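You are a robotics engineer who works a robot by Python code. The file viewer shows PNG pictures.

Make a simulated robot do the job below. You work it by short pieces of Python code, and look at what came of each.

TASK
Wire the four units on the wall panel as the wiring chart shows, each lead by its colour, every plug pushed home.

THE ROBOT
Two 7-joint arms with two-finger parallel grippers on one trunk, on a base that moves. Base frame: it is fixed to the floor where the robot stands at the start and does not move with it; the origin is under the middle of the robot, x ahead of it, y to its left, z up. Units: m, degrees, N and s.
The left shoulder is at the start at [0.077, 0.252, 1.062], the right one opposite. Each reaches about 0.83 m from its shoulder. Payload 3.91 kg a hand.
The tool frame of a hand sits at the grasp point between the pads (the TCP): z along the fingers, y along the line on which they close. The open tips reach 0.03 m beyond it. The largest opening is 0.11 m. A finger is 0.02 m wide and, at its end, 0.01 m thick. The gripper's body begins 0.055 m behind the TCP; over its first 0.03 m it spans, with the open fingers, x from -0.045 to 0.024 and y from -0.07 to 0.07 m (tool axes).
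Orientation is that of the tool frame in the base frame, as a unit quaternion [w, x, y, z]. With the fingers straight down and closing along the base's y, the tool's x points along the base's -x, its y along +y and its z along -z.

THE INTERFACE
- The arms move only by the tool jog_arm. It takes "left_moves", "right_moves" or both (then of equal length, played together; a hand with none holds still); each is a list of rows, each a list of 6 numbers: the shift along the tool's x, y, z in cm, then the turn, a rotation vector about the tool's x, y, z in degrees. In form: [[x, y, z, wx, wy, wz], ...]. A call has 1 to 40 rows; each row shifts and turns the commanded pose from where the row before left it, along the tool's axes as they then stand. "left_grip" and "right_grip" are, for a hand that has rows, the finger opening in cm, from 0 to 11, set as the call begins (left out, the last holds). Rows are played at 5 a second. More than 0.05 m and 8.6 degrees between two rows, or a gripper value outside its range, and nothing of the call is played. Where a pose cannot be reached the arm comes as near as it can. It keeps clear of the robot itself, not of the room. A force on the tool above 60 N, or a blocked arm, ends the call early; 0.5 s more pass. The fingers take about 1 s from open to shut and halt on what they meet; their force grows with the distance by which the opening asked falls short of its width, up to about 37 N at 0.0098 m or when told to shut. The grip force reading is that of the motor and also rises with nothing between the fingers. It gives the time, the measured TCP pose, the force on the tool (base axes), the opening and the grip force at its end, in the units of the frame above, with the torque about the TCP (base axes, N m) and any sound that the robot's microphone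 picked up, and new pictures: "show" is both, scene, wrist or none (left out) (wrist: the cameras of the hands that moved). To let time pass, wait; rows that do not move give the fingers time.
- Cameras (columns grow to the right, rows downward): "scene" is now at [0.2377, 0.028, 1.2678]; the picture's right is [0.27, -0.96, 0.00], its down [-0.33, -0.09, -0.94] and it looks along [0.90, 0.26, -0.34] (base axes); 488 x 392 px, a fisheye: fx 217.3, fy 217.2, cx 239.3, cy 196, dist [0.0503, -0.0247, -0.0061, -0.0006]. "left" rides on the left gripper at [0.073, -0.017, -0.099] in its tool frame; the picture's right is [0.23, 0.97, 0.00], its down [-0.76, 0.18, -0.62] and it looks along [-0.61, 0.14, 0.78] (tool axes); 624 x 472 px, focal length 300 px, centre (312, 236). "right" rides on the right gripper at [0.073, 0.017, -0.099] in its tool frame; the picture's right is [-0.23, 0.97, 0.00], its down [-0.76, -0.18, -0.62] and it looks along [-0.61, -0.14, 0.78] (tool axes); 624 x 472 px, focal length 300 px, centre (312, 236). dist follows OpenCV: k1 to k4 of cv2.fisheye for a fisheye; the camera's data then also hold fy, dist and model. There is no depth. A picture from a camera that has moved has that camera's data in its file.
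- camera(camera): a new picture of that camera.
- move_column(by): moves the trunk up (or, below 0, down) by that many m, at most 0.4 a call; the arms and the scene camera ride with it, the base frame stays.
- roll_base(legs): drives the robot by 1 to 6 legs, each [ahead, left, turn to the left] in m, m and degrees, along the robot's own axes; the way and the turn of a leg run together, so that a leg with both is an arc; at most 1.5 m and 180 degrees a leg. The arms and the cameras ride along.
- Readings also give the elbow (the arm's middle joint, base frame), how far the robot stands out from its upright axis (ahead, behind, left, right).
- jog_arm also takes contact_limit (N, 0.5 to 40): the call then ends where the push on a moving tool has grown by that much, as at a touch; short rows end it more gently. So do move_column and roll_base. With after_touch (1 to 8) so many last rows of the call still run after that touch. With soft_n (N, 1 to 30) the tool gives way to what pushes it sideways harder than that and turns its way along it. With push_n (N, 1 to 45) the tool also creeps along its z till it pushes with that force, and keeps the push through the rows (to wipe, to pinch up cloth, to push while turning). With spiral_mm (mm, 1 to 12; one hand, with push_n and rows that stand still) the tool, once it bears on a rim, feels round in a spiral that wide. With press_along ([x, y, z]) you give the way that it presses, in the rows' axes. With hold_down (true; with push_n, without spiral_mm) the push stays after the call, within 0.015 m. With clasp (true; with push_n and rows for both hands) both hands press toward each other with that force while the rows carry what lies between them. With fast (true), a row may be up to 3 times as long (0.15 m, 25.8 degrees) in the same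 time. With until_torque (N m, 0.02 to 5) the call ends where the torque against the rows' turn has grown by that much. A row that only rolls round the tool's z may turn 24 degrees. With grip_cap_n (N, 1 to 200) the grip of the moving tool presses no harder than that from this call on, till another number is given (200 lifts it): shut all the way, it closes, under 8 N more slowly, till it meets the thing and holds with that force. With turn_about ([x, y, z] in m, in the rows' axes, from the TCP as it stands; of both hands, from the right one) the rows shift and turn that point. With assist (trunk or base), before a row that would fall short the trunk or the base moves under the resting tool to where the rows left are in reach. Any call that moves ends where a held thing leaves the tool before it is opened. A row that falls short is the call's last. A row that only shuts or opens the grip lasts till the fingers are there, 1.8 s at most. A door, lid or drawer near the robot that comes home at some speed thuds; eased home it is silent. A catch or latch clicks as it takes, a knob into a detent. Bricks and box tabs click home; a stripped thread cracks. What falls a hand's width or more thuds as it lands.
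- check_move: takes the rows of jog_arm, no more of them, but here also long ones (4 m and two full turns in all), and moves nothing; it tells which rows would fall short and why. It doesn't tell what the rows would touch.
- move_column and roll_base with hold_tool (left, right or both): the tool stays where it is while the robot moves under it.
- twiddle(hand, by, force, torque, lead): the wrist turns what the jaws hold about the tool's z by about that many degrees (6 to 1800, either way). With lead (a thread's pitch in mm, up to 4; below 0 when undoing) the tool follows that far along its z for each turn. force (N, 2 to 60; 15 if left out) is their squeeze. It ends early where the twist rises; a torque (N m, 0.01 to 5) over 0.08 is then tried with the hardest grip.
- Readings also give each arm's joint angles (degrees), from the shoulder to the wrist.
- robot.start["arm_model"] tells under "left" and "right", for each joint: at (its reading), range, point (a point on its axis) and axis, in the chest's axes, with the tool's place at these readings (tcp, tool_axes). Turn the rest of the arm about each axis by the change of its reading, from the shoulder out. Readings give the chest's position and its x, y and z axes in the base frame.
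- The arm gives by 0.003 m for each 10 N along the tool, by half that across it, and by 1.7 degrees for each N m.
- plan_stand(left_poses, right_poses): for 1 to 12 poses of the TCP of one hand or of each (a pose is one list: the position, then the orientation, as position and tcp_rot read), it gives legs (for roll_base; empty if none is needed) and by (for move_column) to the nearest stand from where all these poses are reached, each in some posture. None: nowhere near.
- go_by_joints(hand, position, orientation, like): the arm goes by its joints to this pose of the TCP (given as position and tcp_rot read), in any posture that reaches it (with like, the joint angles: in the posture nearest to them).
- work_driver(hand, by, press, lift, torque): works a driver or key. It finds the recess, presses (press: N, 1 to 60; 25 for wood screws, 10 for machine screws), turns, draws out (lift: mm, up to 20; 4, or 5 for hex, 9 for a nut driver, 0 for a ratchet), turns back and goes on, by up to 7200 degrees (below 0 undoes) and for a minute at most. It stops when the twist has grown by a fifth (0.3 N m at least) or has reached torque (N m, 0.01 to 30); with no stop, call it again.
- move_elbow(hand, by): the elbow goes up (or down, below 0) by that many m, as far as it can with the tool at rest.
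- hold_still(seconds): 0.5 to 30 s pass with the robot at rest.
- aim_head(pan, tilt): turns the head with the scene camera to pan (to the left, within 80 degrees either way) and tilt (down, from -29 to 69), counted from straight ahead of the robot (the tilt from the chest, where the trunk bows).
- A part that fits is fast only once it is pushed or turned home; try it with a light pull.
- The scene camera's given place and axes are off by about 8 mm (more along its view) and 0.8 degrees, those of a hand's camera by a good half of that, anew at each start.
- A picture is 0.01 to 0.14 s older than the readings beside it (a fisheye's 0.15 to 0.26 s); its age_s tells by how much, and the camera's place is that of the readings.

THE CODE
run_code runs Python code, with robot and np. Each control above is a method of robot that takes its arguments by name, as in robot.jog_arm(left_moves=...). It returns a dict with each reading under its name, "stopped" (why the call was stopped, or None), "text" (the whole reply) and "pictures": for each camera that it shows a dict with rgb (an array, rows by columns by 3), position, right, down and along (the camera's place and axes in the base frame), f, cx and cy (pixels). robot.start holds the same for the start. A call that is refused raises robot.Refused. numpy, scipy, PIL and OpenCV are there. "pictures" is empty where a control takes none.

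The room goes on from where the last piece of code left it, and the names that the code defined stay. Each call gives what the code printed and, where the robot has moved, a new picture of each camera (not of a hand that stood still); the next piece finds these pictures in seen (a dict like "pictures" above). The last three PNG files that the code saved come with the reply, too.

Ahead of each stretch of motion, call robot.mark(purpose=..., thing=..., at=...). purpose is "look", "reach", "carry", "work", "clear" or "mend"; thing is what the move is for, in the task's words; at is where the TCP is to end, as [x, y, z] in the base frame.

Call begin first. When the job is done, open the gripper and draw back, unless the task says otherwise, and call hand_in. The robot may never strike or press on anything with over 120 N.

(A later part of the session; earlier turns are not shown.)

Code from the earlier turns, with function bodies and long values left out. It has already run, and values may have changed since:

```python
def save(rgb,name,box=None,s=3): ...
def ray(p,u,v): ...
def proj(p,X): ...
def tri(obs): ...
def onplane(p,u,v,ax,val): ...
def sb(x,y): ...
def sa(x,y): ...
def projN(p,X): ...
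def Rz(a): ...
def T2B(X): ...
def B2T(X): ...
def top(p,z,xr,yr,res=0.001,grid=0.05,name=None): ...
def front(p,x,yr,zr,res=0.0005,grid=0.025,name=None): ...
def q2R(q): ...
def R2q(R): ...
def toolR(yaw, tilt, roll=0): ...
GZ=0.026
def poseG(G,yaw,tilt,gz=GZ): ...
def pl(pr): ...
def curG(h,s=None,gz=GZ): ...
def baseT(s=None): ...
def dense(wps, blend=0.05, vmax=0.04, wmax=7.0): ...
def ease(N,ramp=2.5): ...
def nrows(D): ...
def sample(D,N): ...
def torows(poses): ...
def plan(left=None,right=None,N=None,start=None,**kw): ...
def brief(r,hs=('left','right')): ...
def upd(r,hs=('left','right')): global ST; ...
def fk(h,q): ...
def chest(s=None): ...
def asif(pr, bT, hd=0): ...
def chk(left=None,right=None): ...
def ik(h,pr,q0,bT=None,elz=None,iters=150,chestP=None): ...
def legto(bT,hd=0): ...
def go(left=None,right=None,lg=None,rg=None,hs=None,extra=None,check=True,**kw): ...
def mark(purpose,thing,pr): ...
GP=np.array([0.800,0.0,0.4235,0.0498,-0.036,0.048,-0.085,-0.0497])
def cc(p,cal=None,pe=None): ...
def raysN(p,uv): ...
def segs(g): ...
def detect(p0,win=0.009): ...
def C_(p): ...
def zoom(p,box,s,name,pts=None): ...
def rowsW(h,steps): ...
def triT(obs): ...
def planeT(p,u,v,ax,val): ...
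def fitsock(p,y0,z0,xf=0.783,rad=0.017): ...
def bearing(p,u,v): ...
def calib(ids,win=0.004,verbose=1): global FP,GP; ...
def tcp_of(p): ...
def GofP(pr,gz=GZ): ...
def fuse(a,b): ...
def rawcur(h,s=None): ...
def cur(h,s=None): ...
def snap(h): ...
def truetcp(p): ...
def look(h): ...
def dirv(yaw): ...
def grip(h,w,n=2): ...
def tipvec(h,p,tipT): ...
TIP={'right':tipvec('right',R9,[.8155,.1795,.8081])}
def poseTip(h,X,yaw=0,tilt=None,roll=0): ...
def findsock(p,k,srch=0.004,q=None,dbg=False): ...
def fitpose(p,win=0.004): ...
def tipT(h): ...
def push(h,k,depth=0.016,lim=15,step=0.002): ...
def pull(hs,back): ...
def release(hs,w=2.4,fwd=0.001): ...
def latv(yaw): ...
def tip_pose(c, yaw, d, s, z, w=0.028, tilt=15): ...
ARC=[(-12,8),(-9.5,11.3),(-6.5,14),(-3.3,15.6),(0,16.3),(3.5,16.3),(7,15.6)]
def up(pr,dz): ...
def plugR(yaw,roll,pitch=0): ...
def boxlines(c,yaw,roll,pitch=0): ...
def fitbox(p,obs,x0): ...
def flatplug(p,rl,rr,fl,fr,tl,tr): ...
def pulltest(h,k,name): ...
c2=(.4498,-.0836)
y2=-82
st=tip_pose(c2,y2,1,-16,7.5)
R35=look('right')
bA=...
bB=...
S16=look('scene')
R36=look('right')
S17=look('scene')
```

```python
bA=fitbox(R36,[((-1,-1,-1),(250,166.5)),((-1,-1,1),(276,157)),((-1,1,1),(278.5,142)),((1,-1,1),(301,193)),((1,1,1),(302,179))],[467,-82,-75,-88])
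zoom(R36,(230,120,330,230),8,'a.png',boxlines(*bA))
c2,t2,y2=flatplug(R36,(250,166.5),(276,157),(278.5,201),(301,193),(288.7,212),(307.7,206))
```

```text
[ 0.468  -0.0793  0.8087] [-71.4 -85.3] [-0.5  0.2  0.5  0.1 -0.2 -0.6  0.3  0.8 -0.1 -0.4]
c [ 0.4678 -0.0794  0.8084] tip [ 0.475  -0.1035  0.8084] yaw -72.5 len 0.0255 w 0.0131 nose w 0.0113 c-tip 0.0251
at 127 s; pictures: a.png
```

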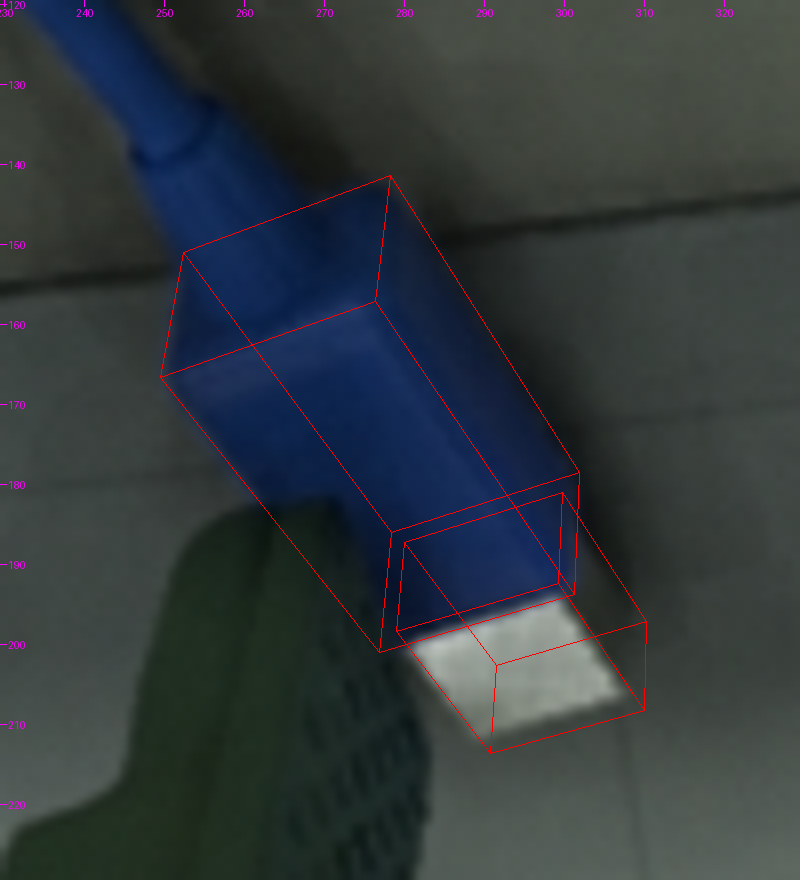

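```python
y2=-72
G=c2-0.0014*dirv(y2)+latv(y2)*(0.0145-0.0072-0.0015); G[2]=GP[0]+.0063
g=poseG(G,y2,15)
mark('reach','the blue lead\'s near plug',g)
r=go(right=[up(g,.012)+(.15,),g+(.1,)],blend=0.001)
R37=look('right'); print('err',B2T(cur('right')[0]-g[0])); zoom(R37,(230,130,390,270),6,'a.png')
```

```text
rows 15
t 130.1 stopped None base (array([ 0.0835, -0.0013]), np.float64(0.6493631792855119)) chest [0.141, 0.0386, 1.0752]
  right G (array([ 0.4716, -0.0776,  0.8102]), np.float64(-71.8), np.float64(15.0), np.float64(-0.2)) w 0.0275 gf 0.2 F(T) [ 0.3 -0.1  0.8] Tq [-0.02 -0.02 -0.01] 
     q [133.1, 15.8, -109.2, 120.0, -89.9, 85.8, -5.1] elbowT [ 0.49  -0.314  1.12 ]
  * right joints allow a turn about the tool's z of : [180.0, -160.0]
look right 82 (9, [], array([ 0.1, -0.9,  0.3]), array([ 0.02, -0.01, -0.01])) G [ 0.4718 -0.0776  0.8082]
err [-0.001  -0.0013 -0.0009]
at 130 s; pictures: scene, right, a.png
```

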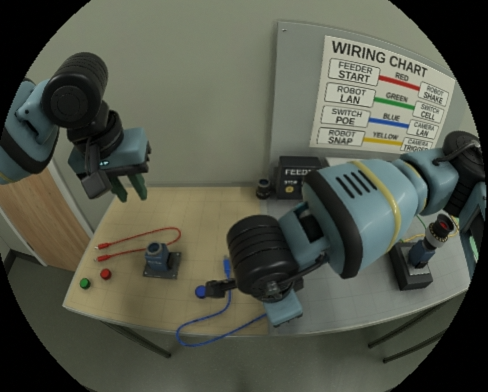

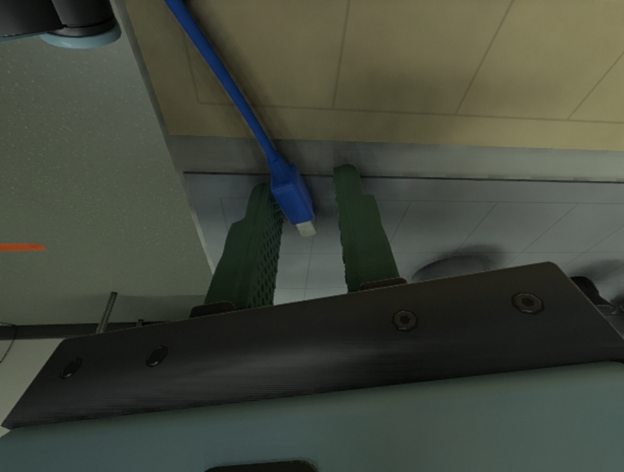

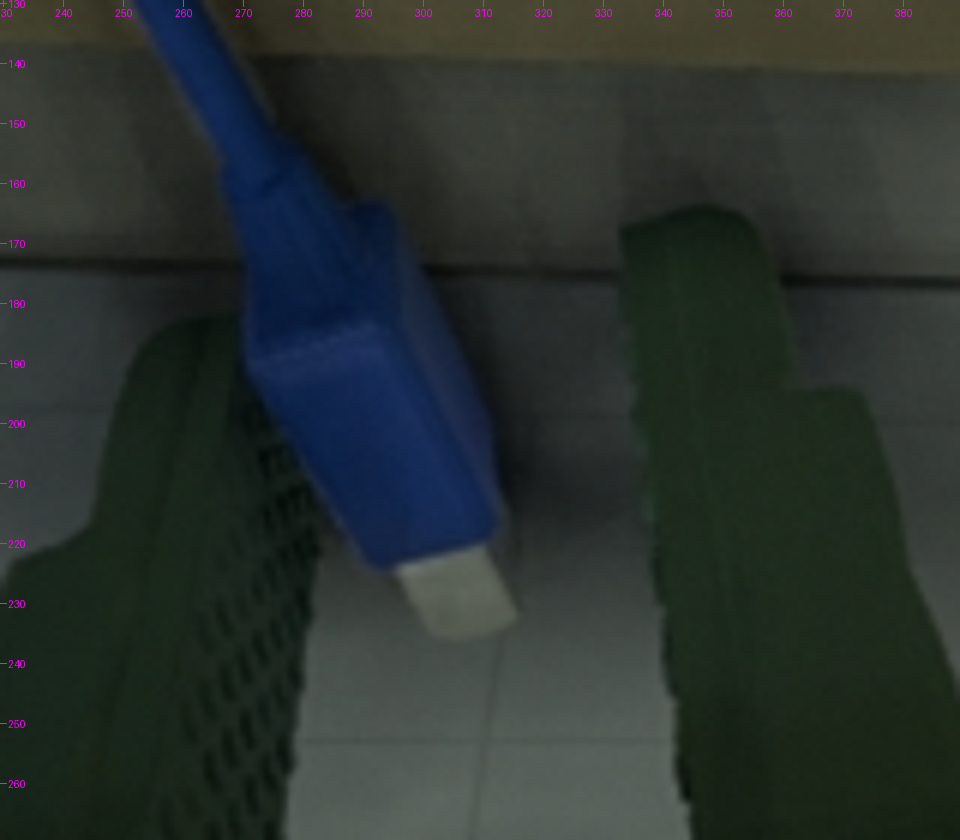

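```python
bA=fitbox(R37,[((-1,-1,1),(270,190)),((-1,1,1),(295,184)),((-1,1,-1),(294,162.5)),((1,-1,1),(291,225)),((1,1,1),(313.5,218.5))],[467,-80,-70,0])
S18=look('scene'); top(C_(S18),GP[0]+.002,(0.36,0.63),(-0.14,0.18),res=0.0003,grid=0.02,name='a.png')
top(C_(R37),GP[0]+.002,(0.36,0.63),(-0.14,0.18),res=0.0003,grid=0.02,name='b.png')
print(B2T(C_(S18)['position']),B2T(C_(R37)['position']))
zoom(S18,(160,260,300,370),7,'c.png')
```

```text
[ 0.4654 -0.0766  0.8098] [-67.5   0.2] [ 0.8  0.2 -0.5 -0.4 -0.2 -0.8  0.8 -0.1 -0.8  1.2]
[ 0.322  -0.003   1.2261] [0.4594 0.0252 0.9096]
at 130 s; pictures: a.png, b.png, c.png
```

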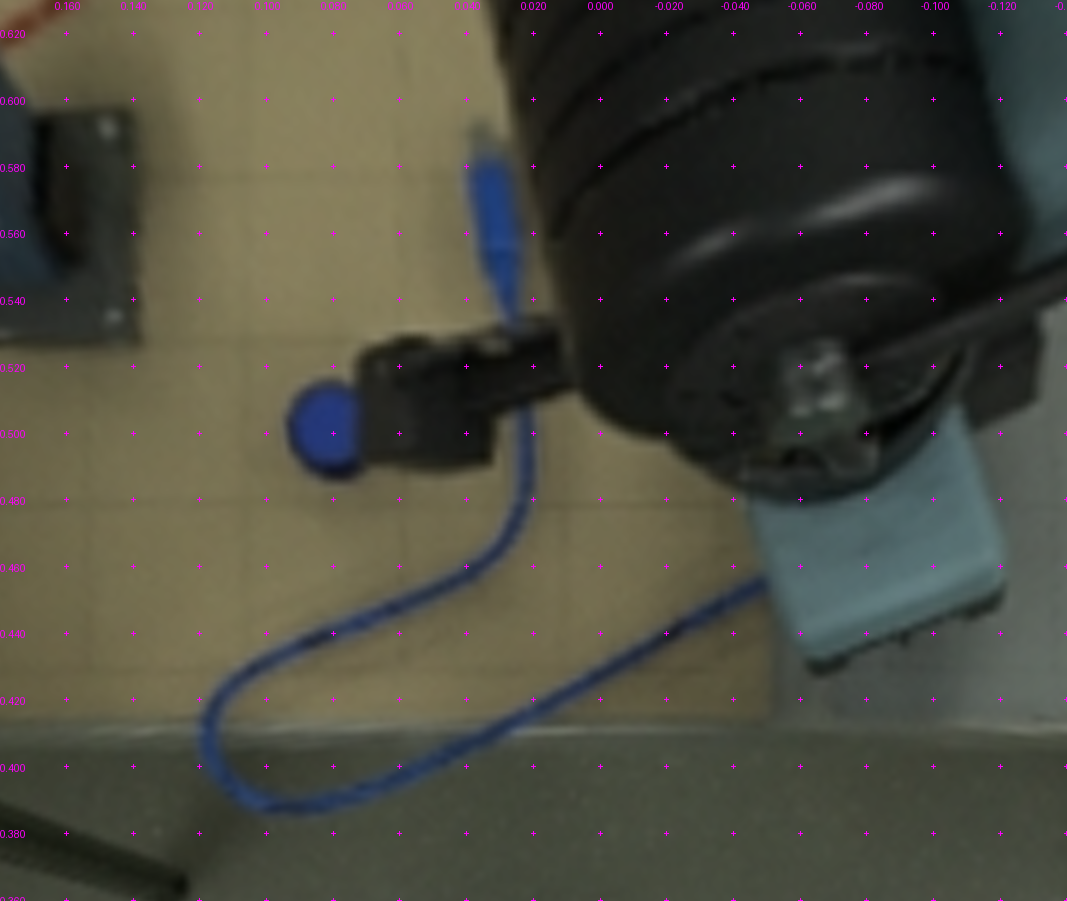

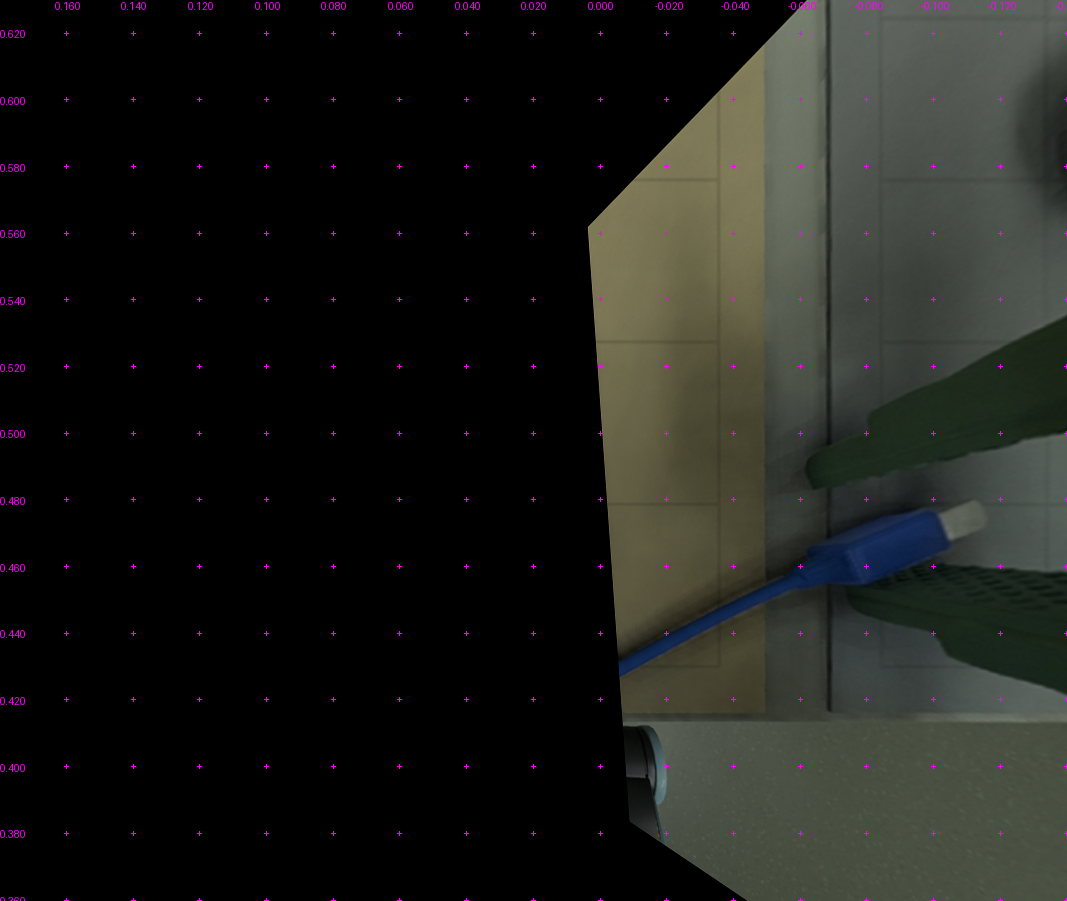

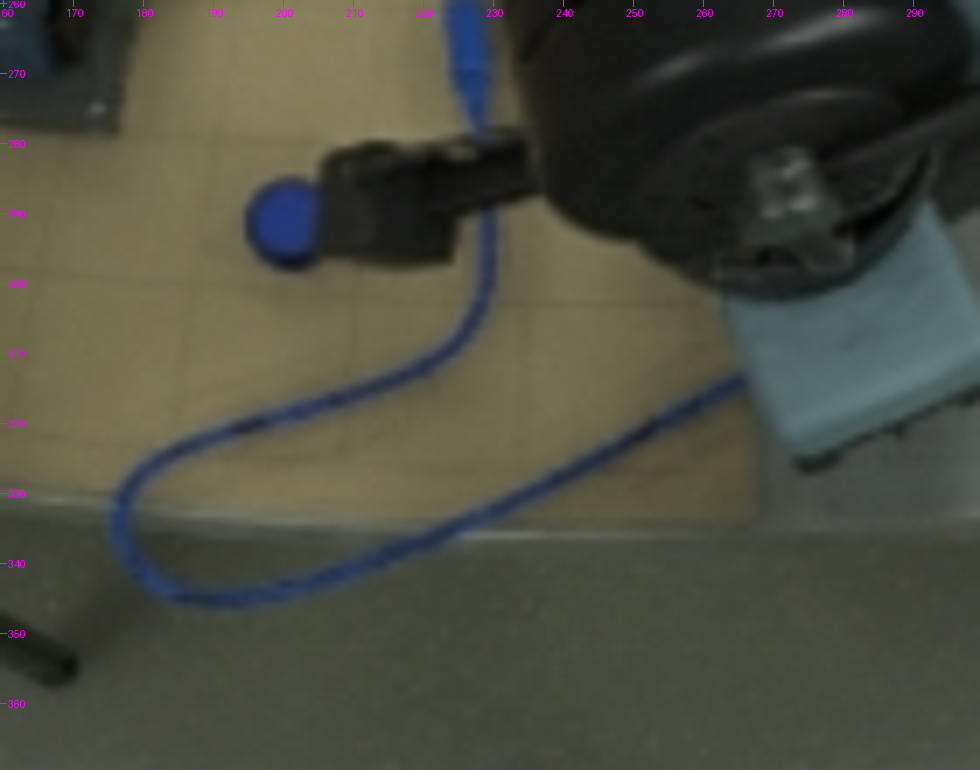

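```python
yb=-68; G=np.array([.4654,-.0766,GP[0]+.0066])-0.001*dirv(yb)
g=poseG(G,yb,15)
mark('mend','the blue lead\'s near plug',g)
r=go(right=[g+(.2,)],N=3)
r=grip('right',0); R38=look('right'); assert r['right_gripper_width']>0.008
endR=poseG([.60,-.20,.96],-20,15)
hovL=poseG([.548,.029,.872],9,15)
mark('carry','the blue lead',endR)
r=go(right=[poseG(G+[.004,-.002,.05],yb,15)+(.6,),poseG([.53,-.13,.93],-45,15)+(.8,),endR+(.8,)])
S19=look('scene'); top(C_(S19),GP[0]+.002,(0.36,0.68),(-0.24,0.18),res=0.0004,grid=0.02,name='a.png')
```

```text
rows 3
t 131.1 stopped None base (array([ 0.0835, -0.0013]), np.float64(0.6493631792855119)) chest [0.142, 0.0397, 1.0731]
  right G (array([ 0.4629, -0.0759,  0.8087]), np.float64(-68.0), np.float64(14.6), np.float64(0.1)) w 0.0275 gf 0.0 F(T) [ 0.3  0.6 -0.7] Tq [ 0.02 -0.05  0.  ] 
     q [134.4, 15.5, -109.5, 122.2, -90.2, 84.7, -6.7] elbowT [ 0.491 -0.313  1.119]
  * right joints allow a turn about the tool's z of : [180.0, -160.0]
t 131.8 stopped None base (array([ 0.0835, -0.0013]), np.float64(0.6493631792855119)) chest [0.142, 0.0398, 1.0731]
  right G (array([ 0.4629, -0.0758,  0.8087]), np.float64(-68.0), np.float64(14.6), np.float64(0.1)) w 0.0109 gf 36.9 F(T) [0.1 0.4 0. ] Tq [ 0.01  0.02 -0.01] 
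     q [134.4, 15.6, -109.5, 122.2, -90.3, 84.7, -6.7] elbowT [ 0.491 -0.313  1.122]
  * left_mean force : [-0.33, 0.03, 0.11]
  * right_mean force : [-0.36, 0.22, 0.31]
  * right joints allow a turn about the tool's z of : [180.0, -160.0]
look right 84 (7, [], array([ 0.3,  0.1, -0.5]), array([-0.  ,  0.01,  0.01])) G [ 0.4644 -0.0759  0.809 ]
rows 14
t 135.2 stopped None base (array([ 0.0835, -0.0013]), np.float64(0.6493631792855119)) chest [0.1424, 0.0403, 1.0713]
  right G (array([ 0.6023, -0.2003,  0.9611]), np.float64(-20.3), np.float64(15.3), np.float64(-0.2)) w 0.0109 gf 36.8 F(T) [0.3 0.5 0.5] Tq [ 0.02  0.03 -0.02] 
     q [146.1, 42.8, -99.6, 112.8, -86.7, 89.7, -90.7] elbowT [ 0.416 -0.456  1.162]
  * right joints allow a turn about the tool's z of : [260.0, -80.0]
at 135 s; pictures: scene, right, a.png
```

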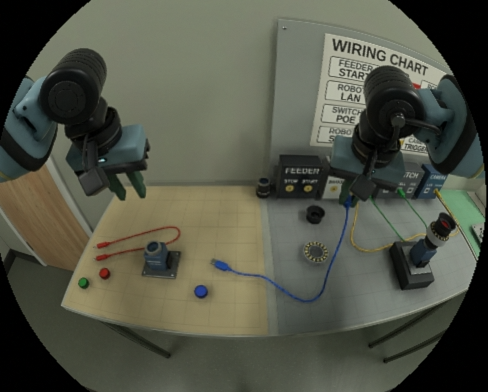

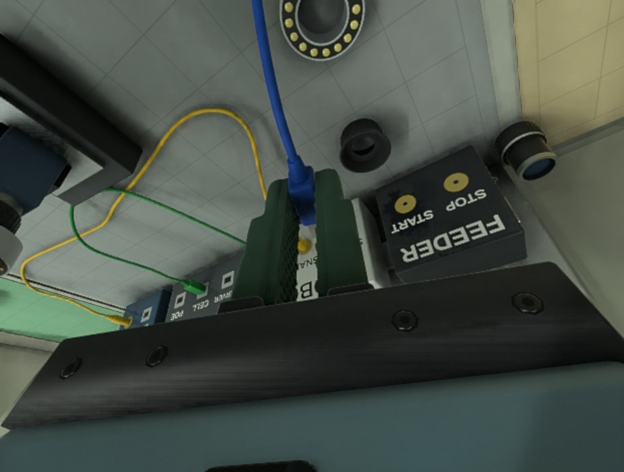

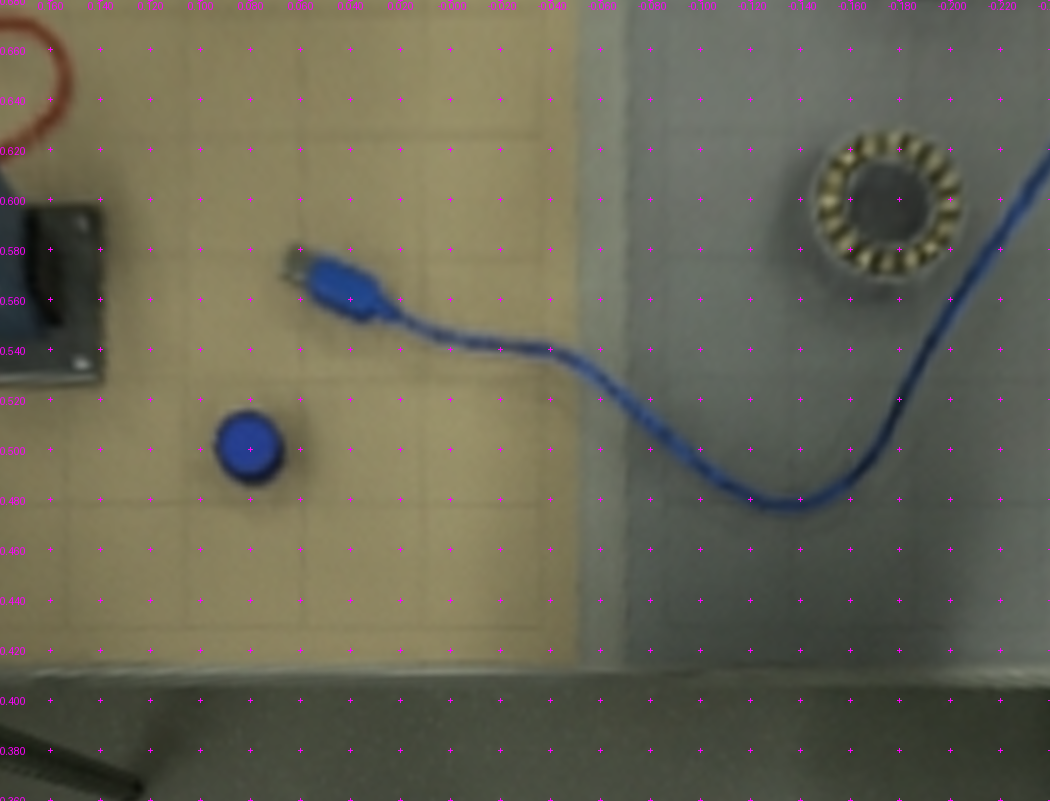

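```python
hovL=poseG([.555,.034,.868],64,15)
mark('reach','the blue lead\'s far plug',hovL)
r=go(left=[poseG([.565,.07,.93],52,15),hovL+(.7,)])
L22=look('left'); zoom(L22,(250,70,400,200),7,'a.png')
```

```text
rows 12
t 138.0 stopped None base (array([ 0.0835, -0.0013]), np.float64(0.6493631792855119)) chest [0.1425, 0.0403, 1.0713]
  left G (array([0.5554, 0.0351, 0.8686]), np.float64(64.0), np.float64(15.1), np.float64(0.3)) w 0.0278 gf 0.2 F(T) [ 0.4  0.3 -0.3] Tq [-0.02 -0.02 -0.01] 
     q [130.9, 11.2, -96.4, 100.7, 90.6, -97.3, 151.8] elbowT [0.49  0.291 1.107]
  * left joints allow a turn about the tool's z of : [320.0, -20.0]
look left 86 (49, [], array([ 0.1, -0.7, -0.5]), array([ 0.  , -0.05, -0.03])) G [0.554  0.0348 0.8685]
at 138 s; pictures: scene, left, a.png
```

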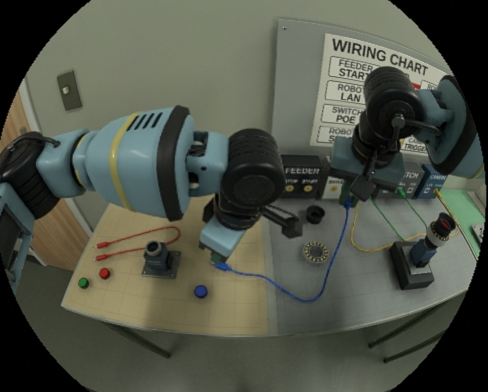

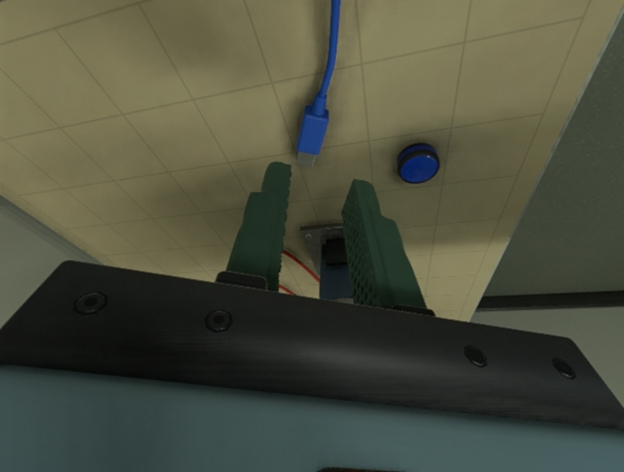

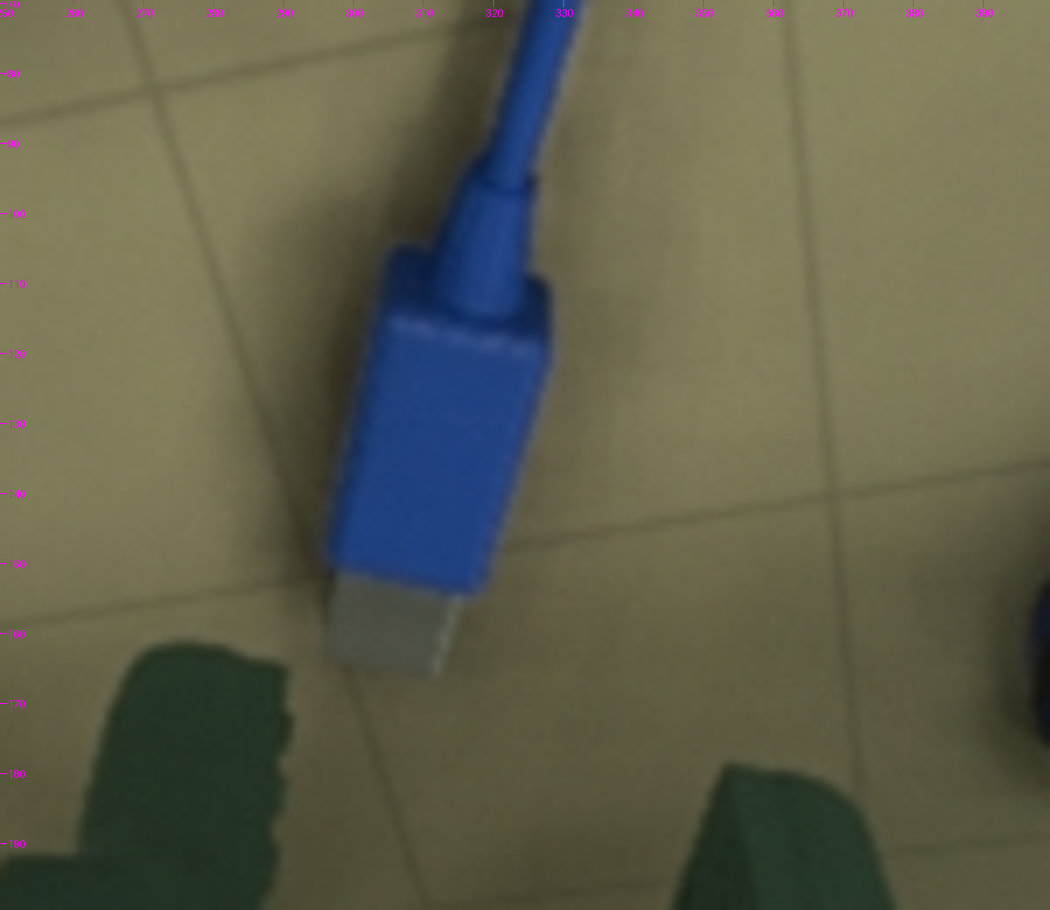

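```python
c1,t1,y1=flatplug(L22,(303.7,115),(328.3,119.3),(296,150.5),(319,154.5),(295.7,163.3),(312.5,166))
G1=c1-0.0015*dirv(y1); G1[2]=GP[0]+.0065
g=poseG(G1,y1,15)
mark('reach','the blue lead\'s far plug',g)
r=go(left=[up(g,.025)+(.5,),g+(.3,)],blend=0.01)
L23=look('left'); print('err',B2T(cur('left')[0]-g[0]))
zoom(L23,(250,130,400,270),6,'a.png')
```

```text
c [0.5616 0.0413 0.8084] tip [0.5721 0.0636 0.8084] yaw 65.1 len 0.0253 w 0.0142 nose w 0.0114 c-tip 0.0247
rows 7
t 139.6 stopped None base (array([ 0.0835, -0.0013]), np.float64(0.6493631792855119)) chest [0.1424, 0.0402, 1.0713]
  left G (array([0.563 , 0.0384, 0.8097]), np.float64(65.0), np.float64(14.7), np.float64(-0.4)) w 0.0278 gf 0.1 F(T) [-0.7  0.3  0.1] Tq [ 0.   -0.02  0.01] 
     q [125.1, 11.4, -100.2, 99.5, 84.0, -93.0, 152.8] elbowT [0.491 0.29  1.071]
  * left joints allow a turn about the tool's z of : [320.0, -20.0]
look left 87 (23, [], array([ 0. , -0.1, -0.4]), array([-0.03,  0.02, -0.05])) G [0.562  0.0388 0.8091]
err [ 0.0009 -0.001  -0.0002]
at 140 s; pictures: scene, left, a.png
```

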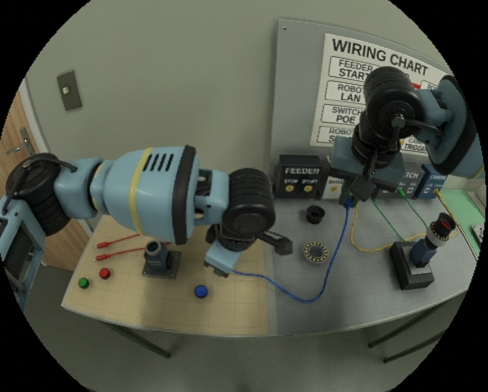

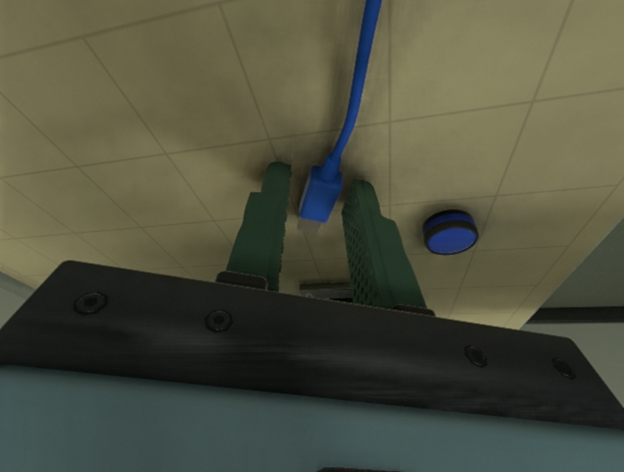

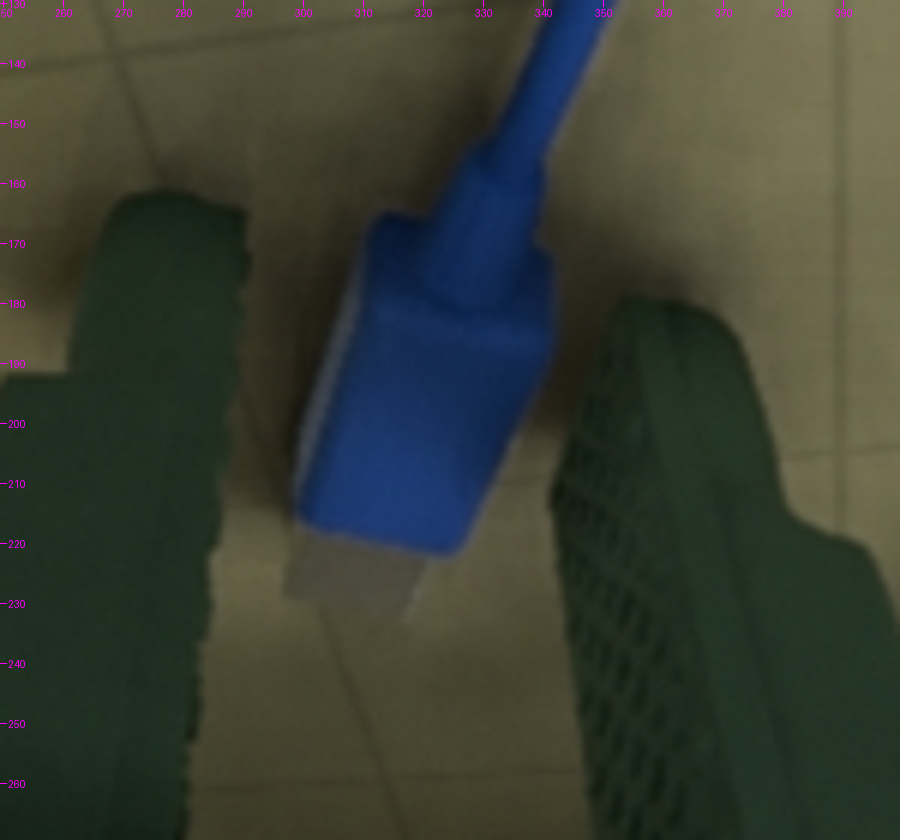

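```python
c1,t1,y1=flatplug(L23,(310,179.5),(342,186),(298.5,216.5),(326,222.7),(296.5,229),(317.3,233.3))
r=grip('left',0); L24=look('left'); assert r['left_gripper_width']>0.0125
TIP['left']=tipvec('left',L24,t1); print(TIP)
eL=poseG([.69,.23,1.03],5,15); eR=poseG([.69,-.012,.90],-28,15)
mark('mend','the blue lead\'s near plug, to lay it flat',eR)
r=go(left=[poseG(G1+[.004,0,.07],62,15)+(.6,),poseG([.63,.13,1.0],30,15),eL],right=[poseG([.62,-.17,.97],-21,15)+(.25,),poseG([.67,-.07,.95],-25,15),eR])
S20=look('scene'); R39=look('right'); L25=look('left')
zoom(S20,(100,100,330,330),4,'a.png'); zoom(L25,(250,130,400,270),6,'b.png')
```

```text
c [0.5617 0.0409 0.8084] tip [0.5727 0.0642 0.8084] yaw 64.9 len 0.026 w 0.0143 nose w 0.0115 c-tip 0.0258
t 140.4 stopped None base (array([ 0.0835, -0.0013]), np.float64(0.6493631792855119)) chest [0.1424, 0.0402, 1.0713]
  left G (array([0.5625, 0.0382, 0.8097]), np.float64(65.0), np.float64(14.7), np.float64(-0.4)) w 0.0139 gf 37.4 F(T) [-0.2 -0.1  0.1] Tq [0. 0. 0.] 
     q [125.1, 11.4, -100.2, 99.6, 84.0, -93.0, 152.9] elbowT [0.491 0.29  1.071]
  * left_mean force : [0.26, -0.14, 0.33]
  * right_mean force : [-0.23, 0.35, -0.25]
  * left joints allow a turn about the tool's z of : [320.0, -20.0]
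look left 88 (24, [], array([ 0. , -0.1, -0.4]), array([-0.04,  0.01, -0.04])) G [0.5614 0.0387 0.8091]
{'right': array([-0.0258,  0.    ,  0.0336]), 'left': array([-0.0268,  0.    ,  0.0338])}
rows 14
t 143.7 stopped None base (array([ 0.0835, -0.0013]), np.float64(0.6493631792855119)) chest [0.1415, 0.0396, 1.0723]
  left G (array([0.6891, 0.2291, 1.0308]), np.float64(5.5), np.float64(14.9), np.float64(0.4)) w 0.0139 gf 35.9 F(T) [-0.8  0.4 -0.6] Tq [-0.02  0.01  0.  ] 
     q [140.6, 37.7, -86.5, 86.8, 91.3, -97.0, 53.7] elbowT [0.425 0.431 1.151]
  right G (array([ 0.6891, -0.011 ,  0.9009]), np.float64(-27.6), np.float64(15.0), np.float64(0.2)) w 0.0109 gf 36.9 F(T) [ 0.5  0.9 -0.1] Tq [ 0.02  0.   -0.05] 
     q [135.2, 6.2, -100.7, 74.9, -90.1, 85.9, -83.8] elbowT [ 0.492 -0.258  1.13 ]
  * left joints allow a turn about the tool's z of : [220.0, -120.0]
  * right joints allow a turn about the tool's z of : [260.0, -80.0]
look right 90 (50, [], array([-0.6, -0. , -0.8]), array([ 0.01,  0.07, -0.04])) G [ 0.6878 -0.0109  0.9005]
look left 91 (40, [], array([-0.1,  0.4, -0.2]), array([-0.01, -0.04,  0.04])) G [0.6896 0.2296 1.0313]
at 144 s; pictures: scene, right, left, a.png, b.png
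```

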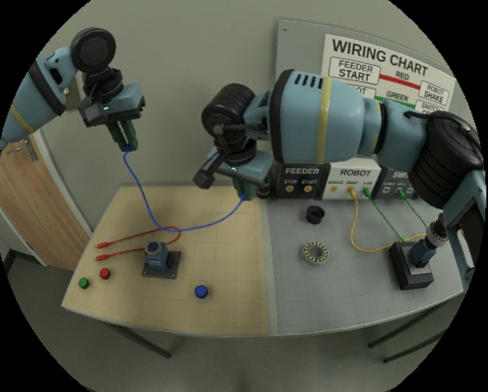

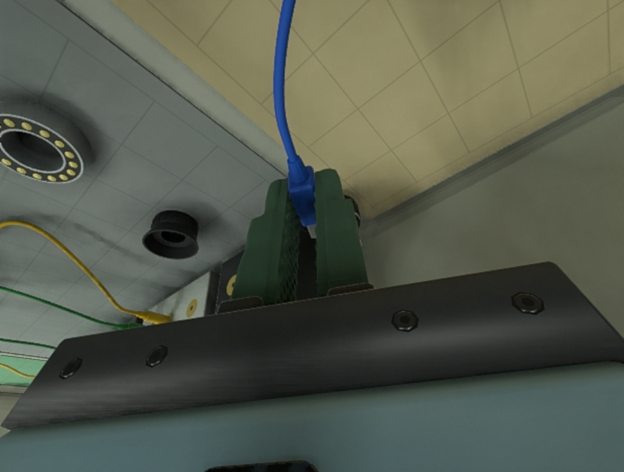

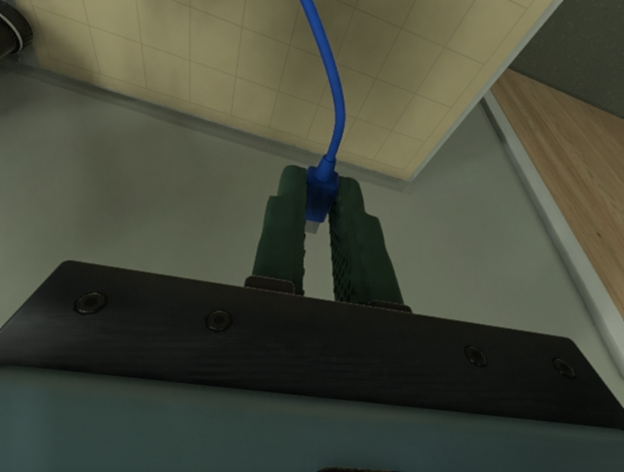

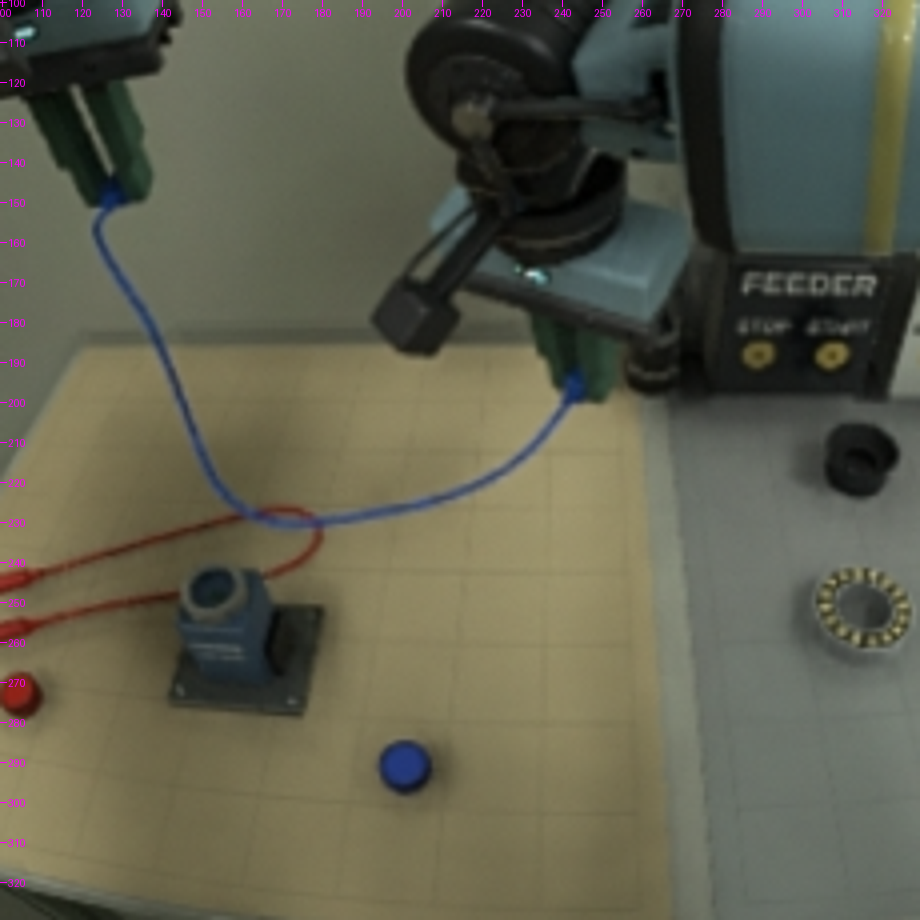

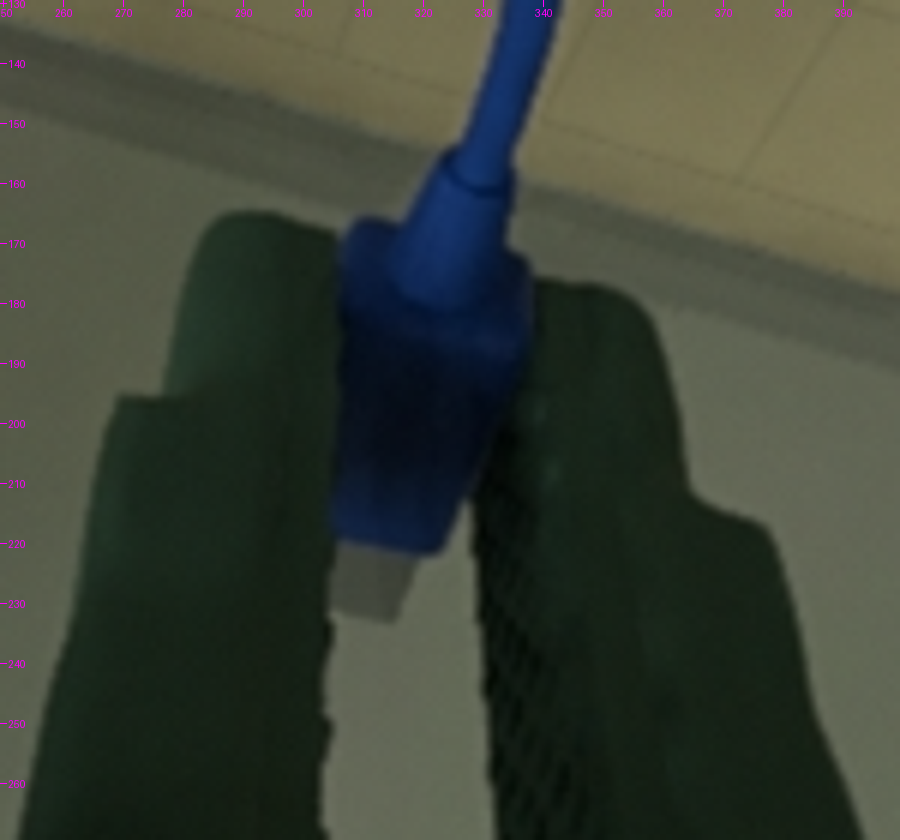

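```python
def poseGr(G,yaw,tilt,roll):
    R=toolR(yaw,tilt,roll); return T2B(G)-R[:,2]*GZ,R
Gs=np.array([.69,-.010,.8094]); ys=-28
mark('mend','the blue lead\'s near plug, to lay it flat',poseG(Gs,ys,15))
r=go(left=[poseGr([.69,.225,1.02],5,15,-60)],right=[poseG(Gs+[0,0,.02],ys,15)+(.6,),poseG(Gs,ys,15)+(.3,)],blend=0.01)
R40=look('right')
r=grip('right',4.0,3)
R41=look('right'); S21=look('scene')
zoom(R41,(220,110,400,270),6,'a.png'); zoom(S21,(100,100,330,330),4,'b.png')
```

```text
rows 11
t 146.4 stopped None base (array([ 0.0835, -0.0013]), np.float64(0.6493631792855119)) chest [0.1415, 0.0403, 1.0709]
  left G (array([0.6914, 0.2262, 1.0202]), np.float64(5.1), np.float64(28.0), np.float64(-60.4)) w 0.0139 gf 37.0 F(T) [-0.5 -0.   0.1] Tq [ 0.   -0.02  0.01] 
     q [112.2, 59.6, -64.9, 92.5, 124.5, -57.8, 38.1] elbowT [0.346 0.528 1.038]
  right G (array([ 0.6909, -0.0096,  0.8102]), np.float64(-28.0), np.float64(15.0), np.float64(0.2)) w 0.0109 gf 36.8 F(T) [-0.   0.5 -0.4] Tq [ 0.01 -0.03 -0.01] 
     q [128.0, 4.9, -106.2, 74.0, -95.3, 78.4, -80.9] elbowT [ 0.499 -0.248  1.082]
  * left joints allow a turn about the tool's z of : [220.0, -160.0]
  * right joints allow a turn about the tool's z of : [250.0, -90.0]
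look right 92 (28, [], array([-0.4, -0.3,  0.3]), array([-0.06, -0.04,  0.03])) G [ 0.6908 -0.0097  0.8089]
t 147.3 stopped None base (array([ 0.0835, -0.0013]), np.float64(0.6493631792855119)) chest [0.1415, 0.0403, 1.0708]
  right G (array([ 0.6909, -0.0095,  0.8101]), np.float64(-28.4), np.float64(15.0), np.float64(0.3)) w 0.0401 gf 0.0 F(T) [0.  0.1 0.4] Tq [-0.   -0.01  0.  ] 
     q [128.0, 4.8, -106.2, 73.8, -95.3, 78.5, -80.5] elbowT [ 0.499 -0.248  1.082]
  * left_mean force : [-0.02, -0.06, -0.07]
  * right_mean force : [0.37, 0.22, 0.15]
  * right joints allow a turn about the tool's z of : [250.0, -90.0]
look right 93 (27, [], array([ 0.3, -0.4,  0.2]), array([-0.06,  0.01,  0.02])) G [ 0.6907 -0.0096  0.8087]
at 148 s; pictures: scene, right, left, a.png, b.png
```

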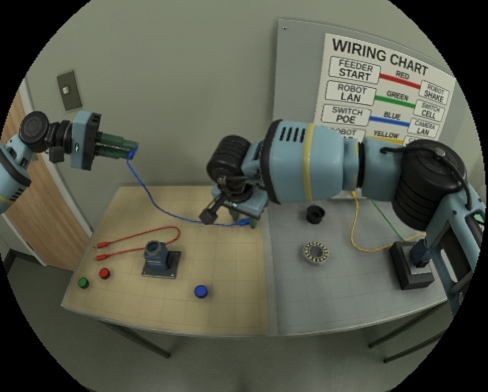

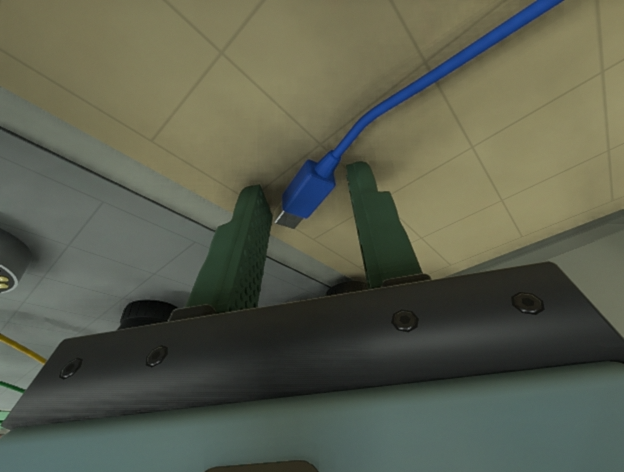

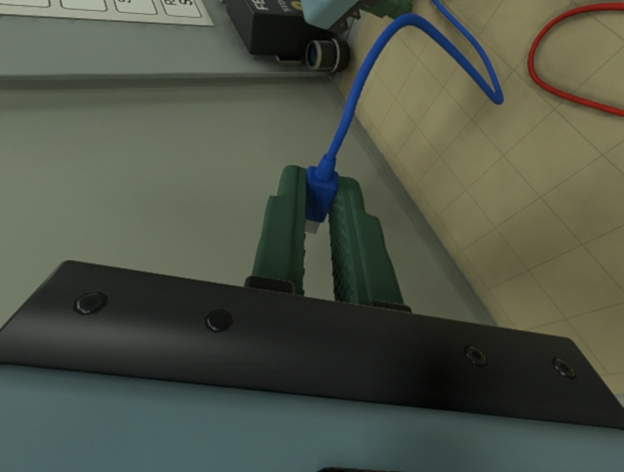

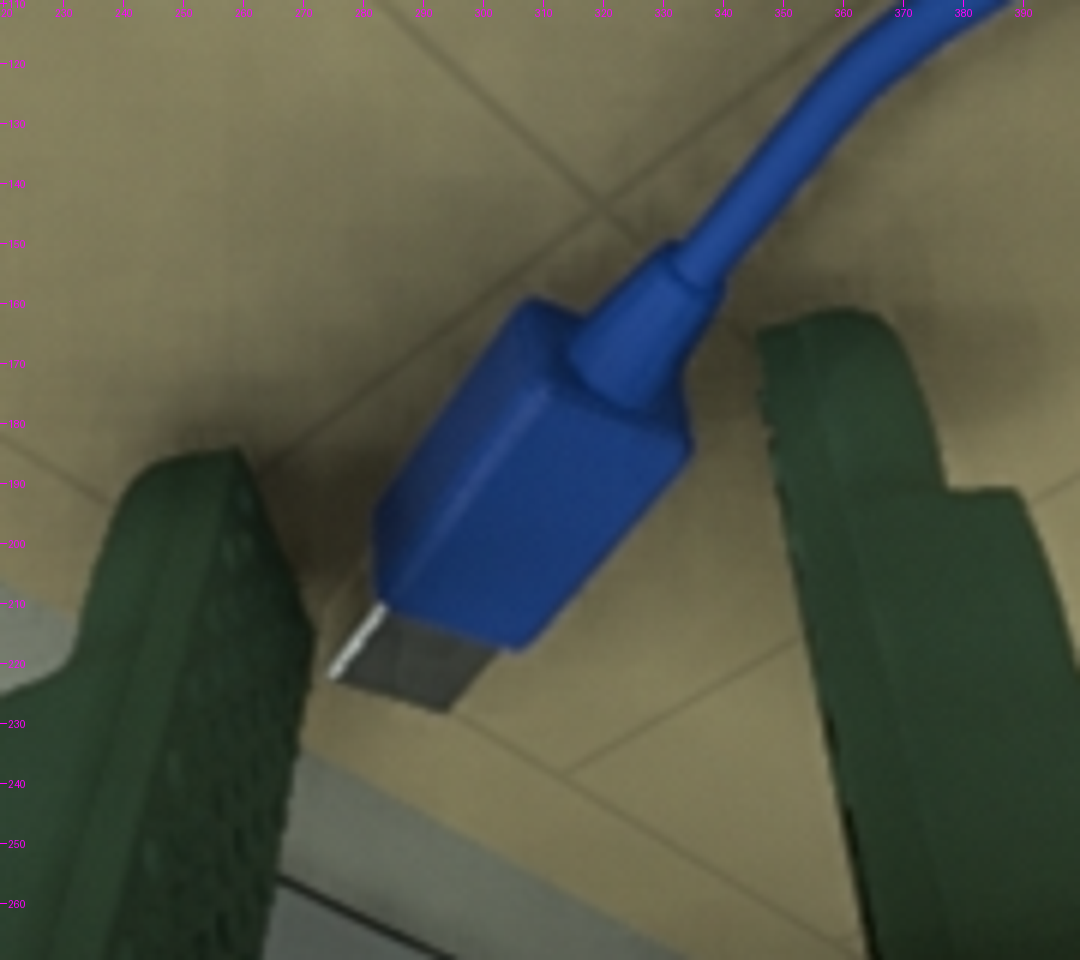

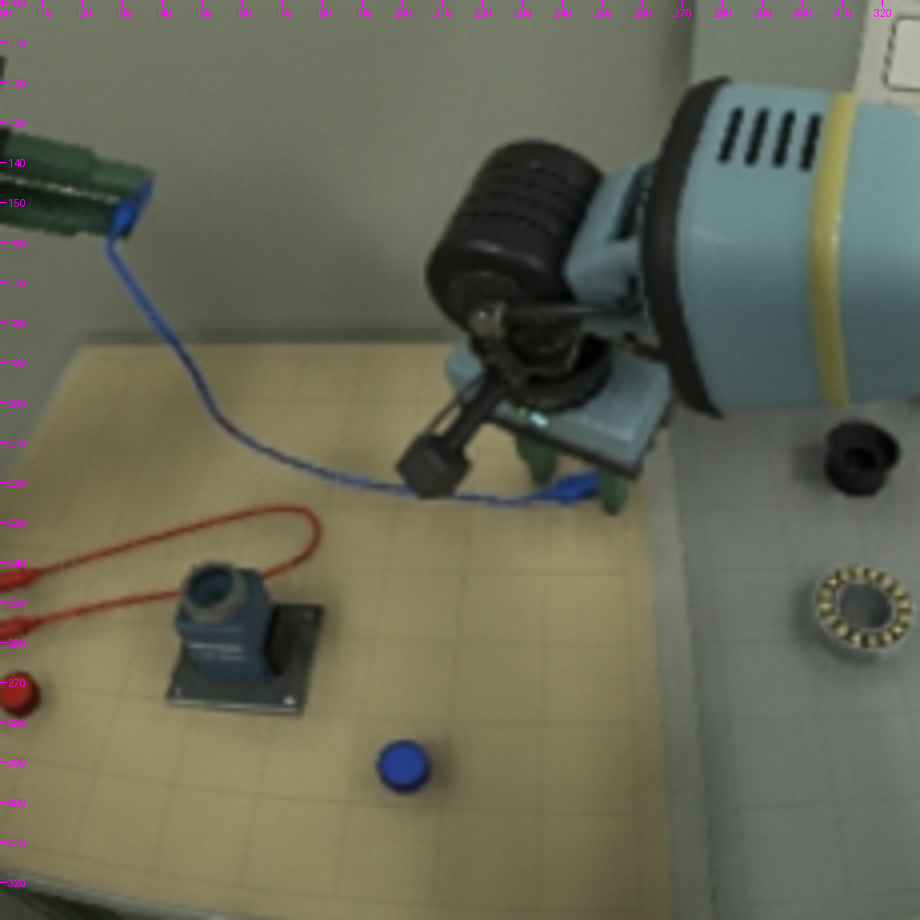

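```python
bA=fitbox(R41,[((-1,-1,-1),(311,173)),((-1,-1,1),(336,184)),((-1,1,-1),(308,158.3)),((1,-1,-1),(283.5,210)),((1,-1,1),(306,218.7)),((1,1,-1),(281.3,194.5))],[690,-10,-65,-88])
c2,t2,y2=flatplug(R41,(311,173),(336,184),(283.5,210),(306,218.7),(274,222.5),(293.7,228.3))
zoom(R41,(260,130,360,240),8,'a.png',boxlines(*bA))
```

```text
[ 0.6891 -0.0072  0.8084] [-73.6 -91.7] [-0.9  1.3  0.8  1.  -0.  -0.8 -1.2  0.   1.2 -0.7  0.2 -0.9]
c [ 0.6889 -0.0069  0.8084] tip [ 0.6968 -0.0312  0.8084] yaw -72.2 len 0.0262 w 0.0131 nose w 0.0114 c-tip 0.0255
at 148 s; pictures: a.png
```

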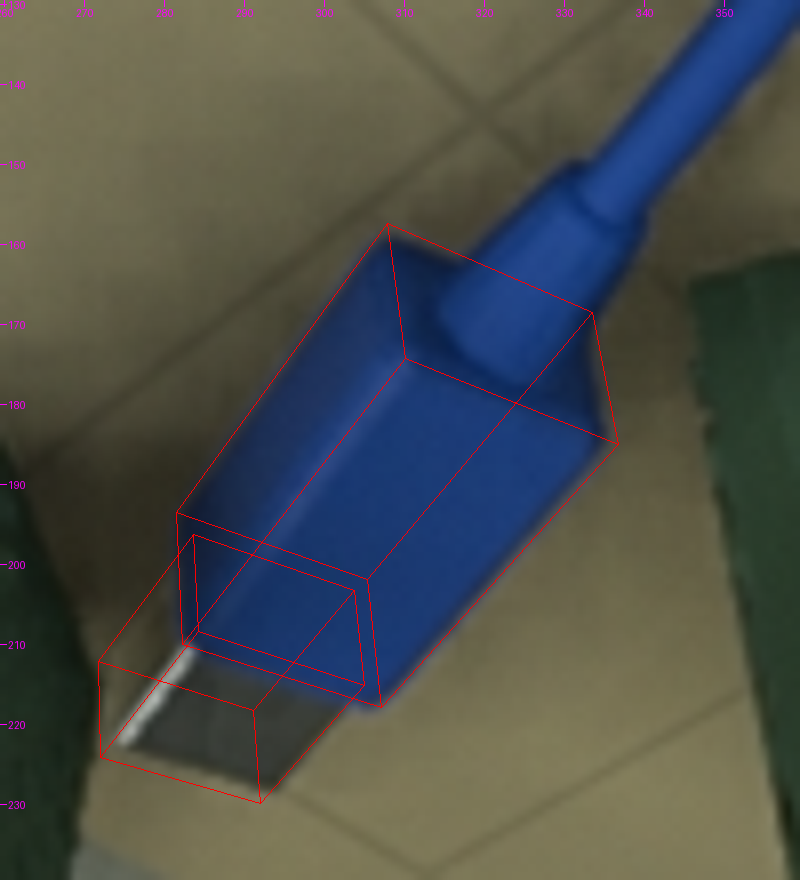

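```python
y2=-72.5; G=c2-0.0015*dirv(y2); G[2]=GP[0]+.0066
g=poseG(G,y2,15)
mark('reach','the blue lead\'s near plug',g)
mid=poseG((G+GofP(cur('right')))/2+[0,0,.0012],-50,15)
r=go(right=[mid,g])
R42=look('right'); print('err',B2T(cur('right')[0]-g[0])); zoom(R42,(230,130,390,270),6,'a.png')
```

```text
rows 9
t 149.8 stopped None base (array([ 0.0835, -0.0013]), np.float64(0.6493631792855119)) chest [0.1415, 0.0403, 1.0708]
  right G (array([ 0.6867, -0.0047,  0.8114]), np.float64(-72.4), np.float64(15.1), np.float64(-0.5)) w 0.0401 gf 0.1 F(T) [ 0.2 -0.3 -0.6] Tq [ 0.01 -0.01  0.02] 
     q [125.9, -4.0, -105.3, 57.2, -89.3, 89.6, -46.5] elbowT [ 0.494 -0.196  1.073]
  * right joints allow a turn about the tool's z of : [220.0, -120.0]
look right 95 (25, [], array([-0.2, -0. ,  0. ]), array([-0.01,  0.02,  0.02])) G [ 0.6875 -0.0048  0.81  ]
err [-0.0008  0.0007  0.0006]
at 150 s; pictures: scene, right, a.png
```

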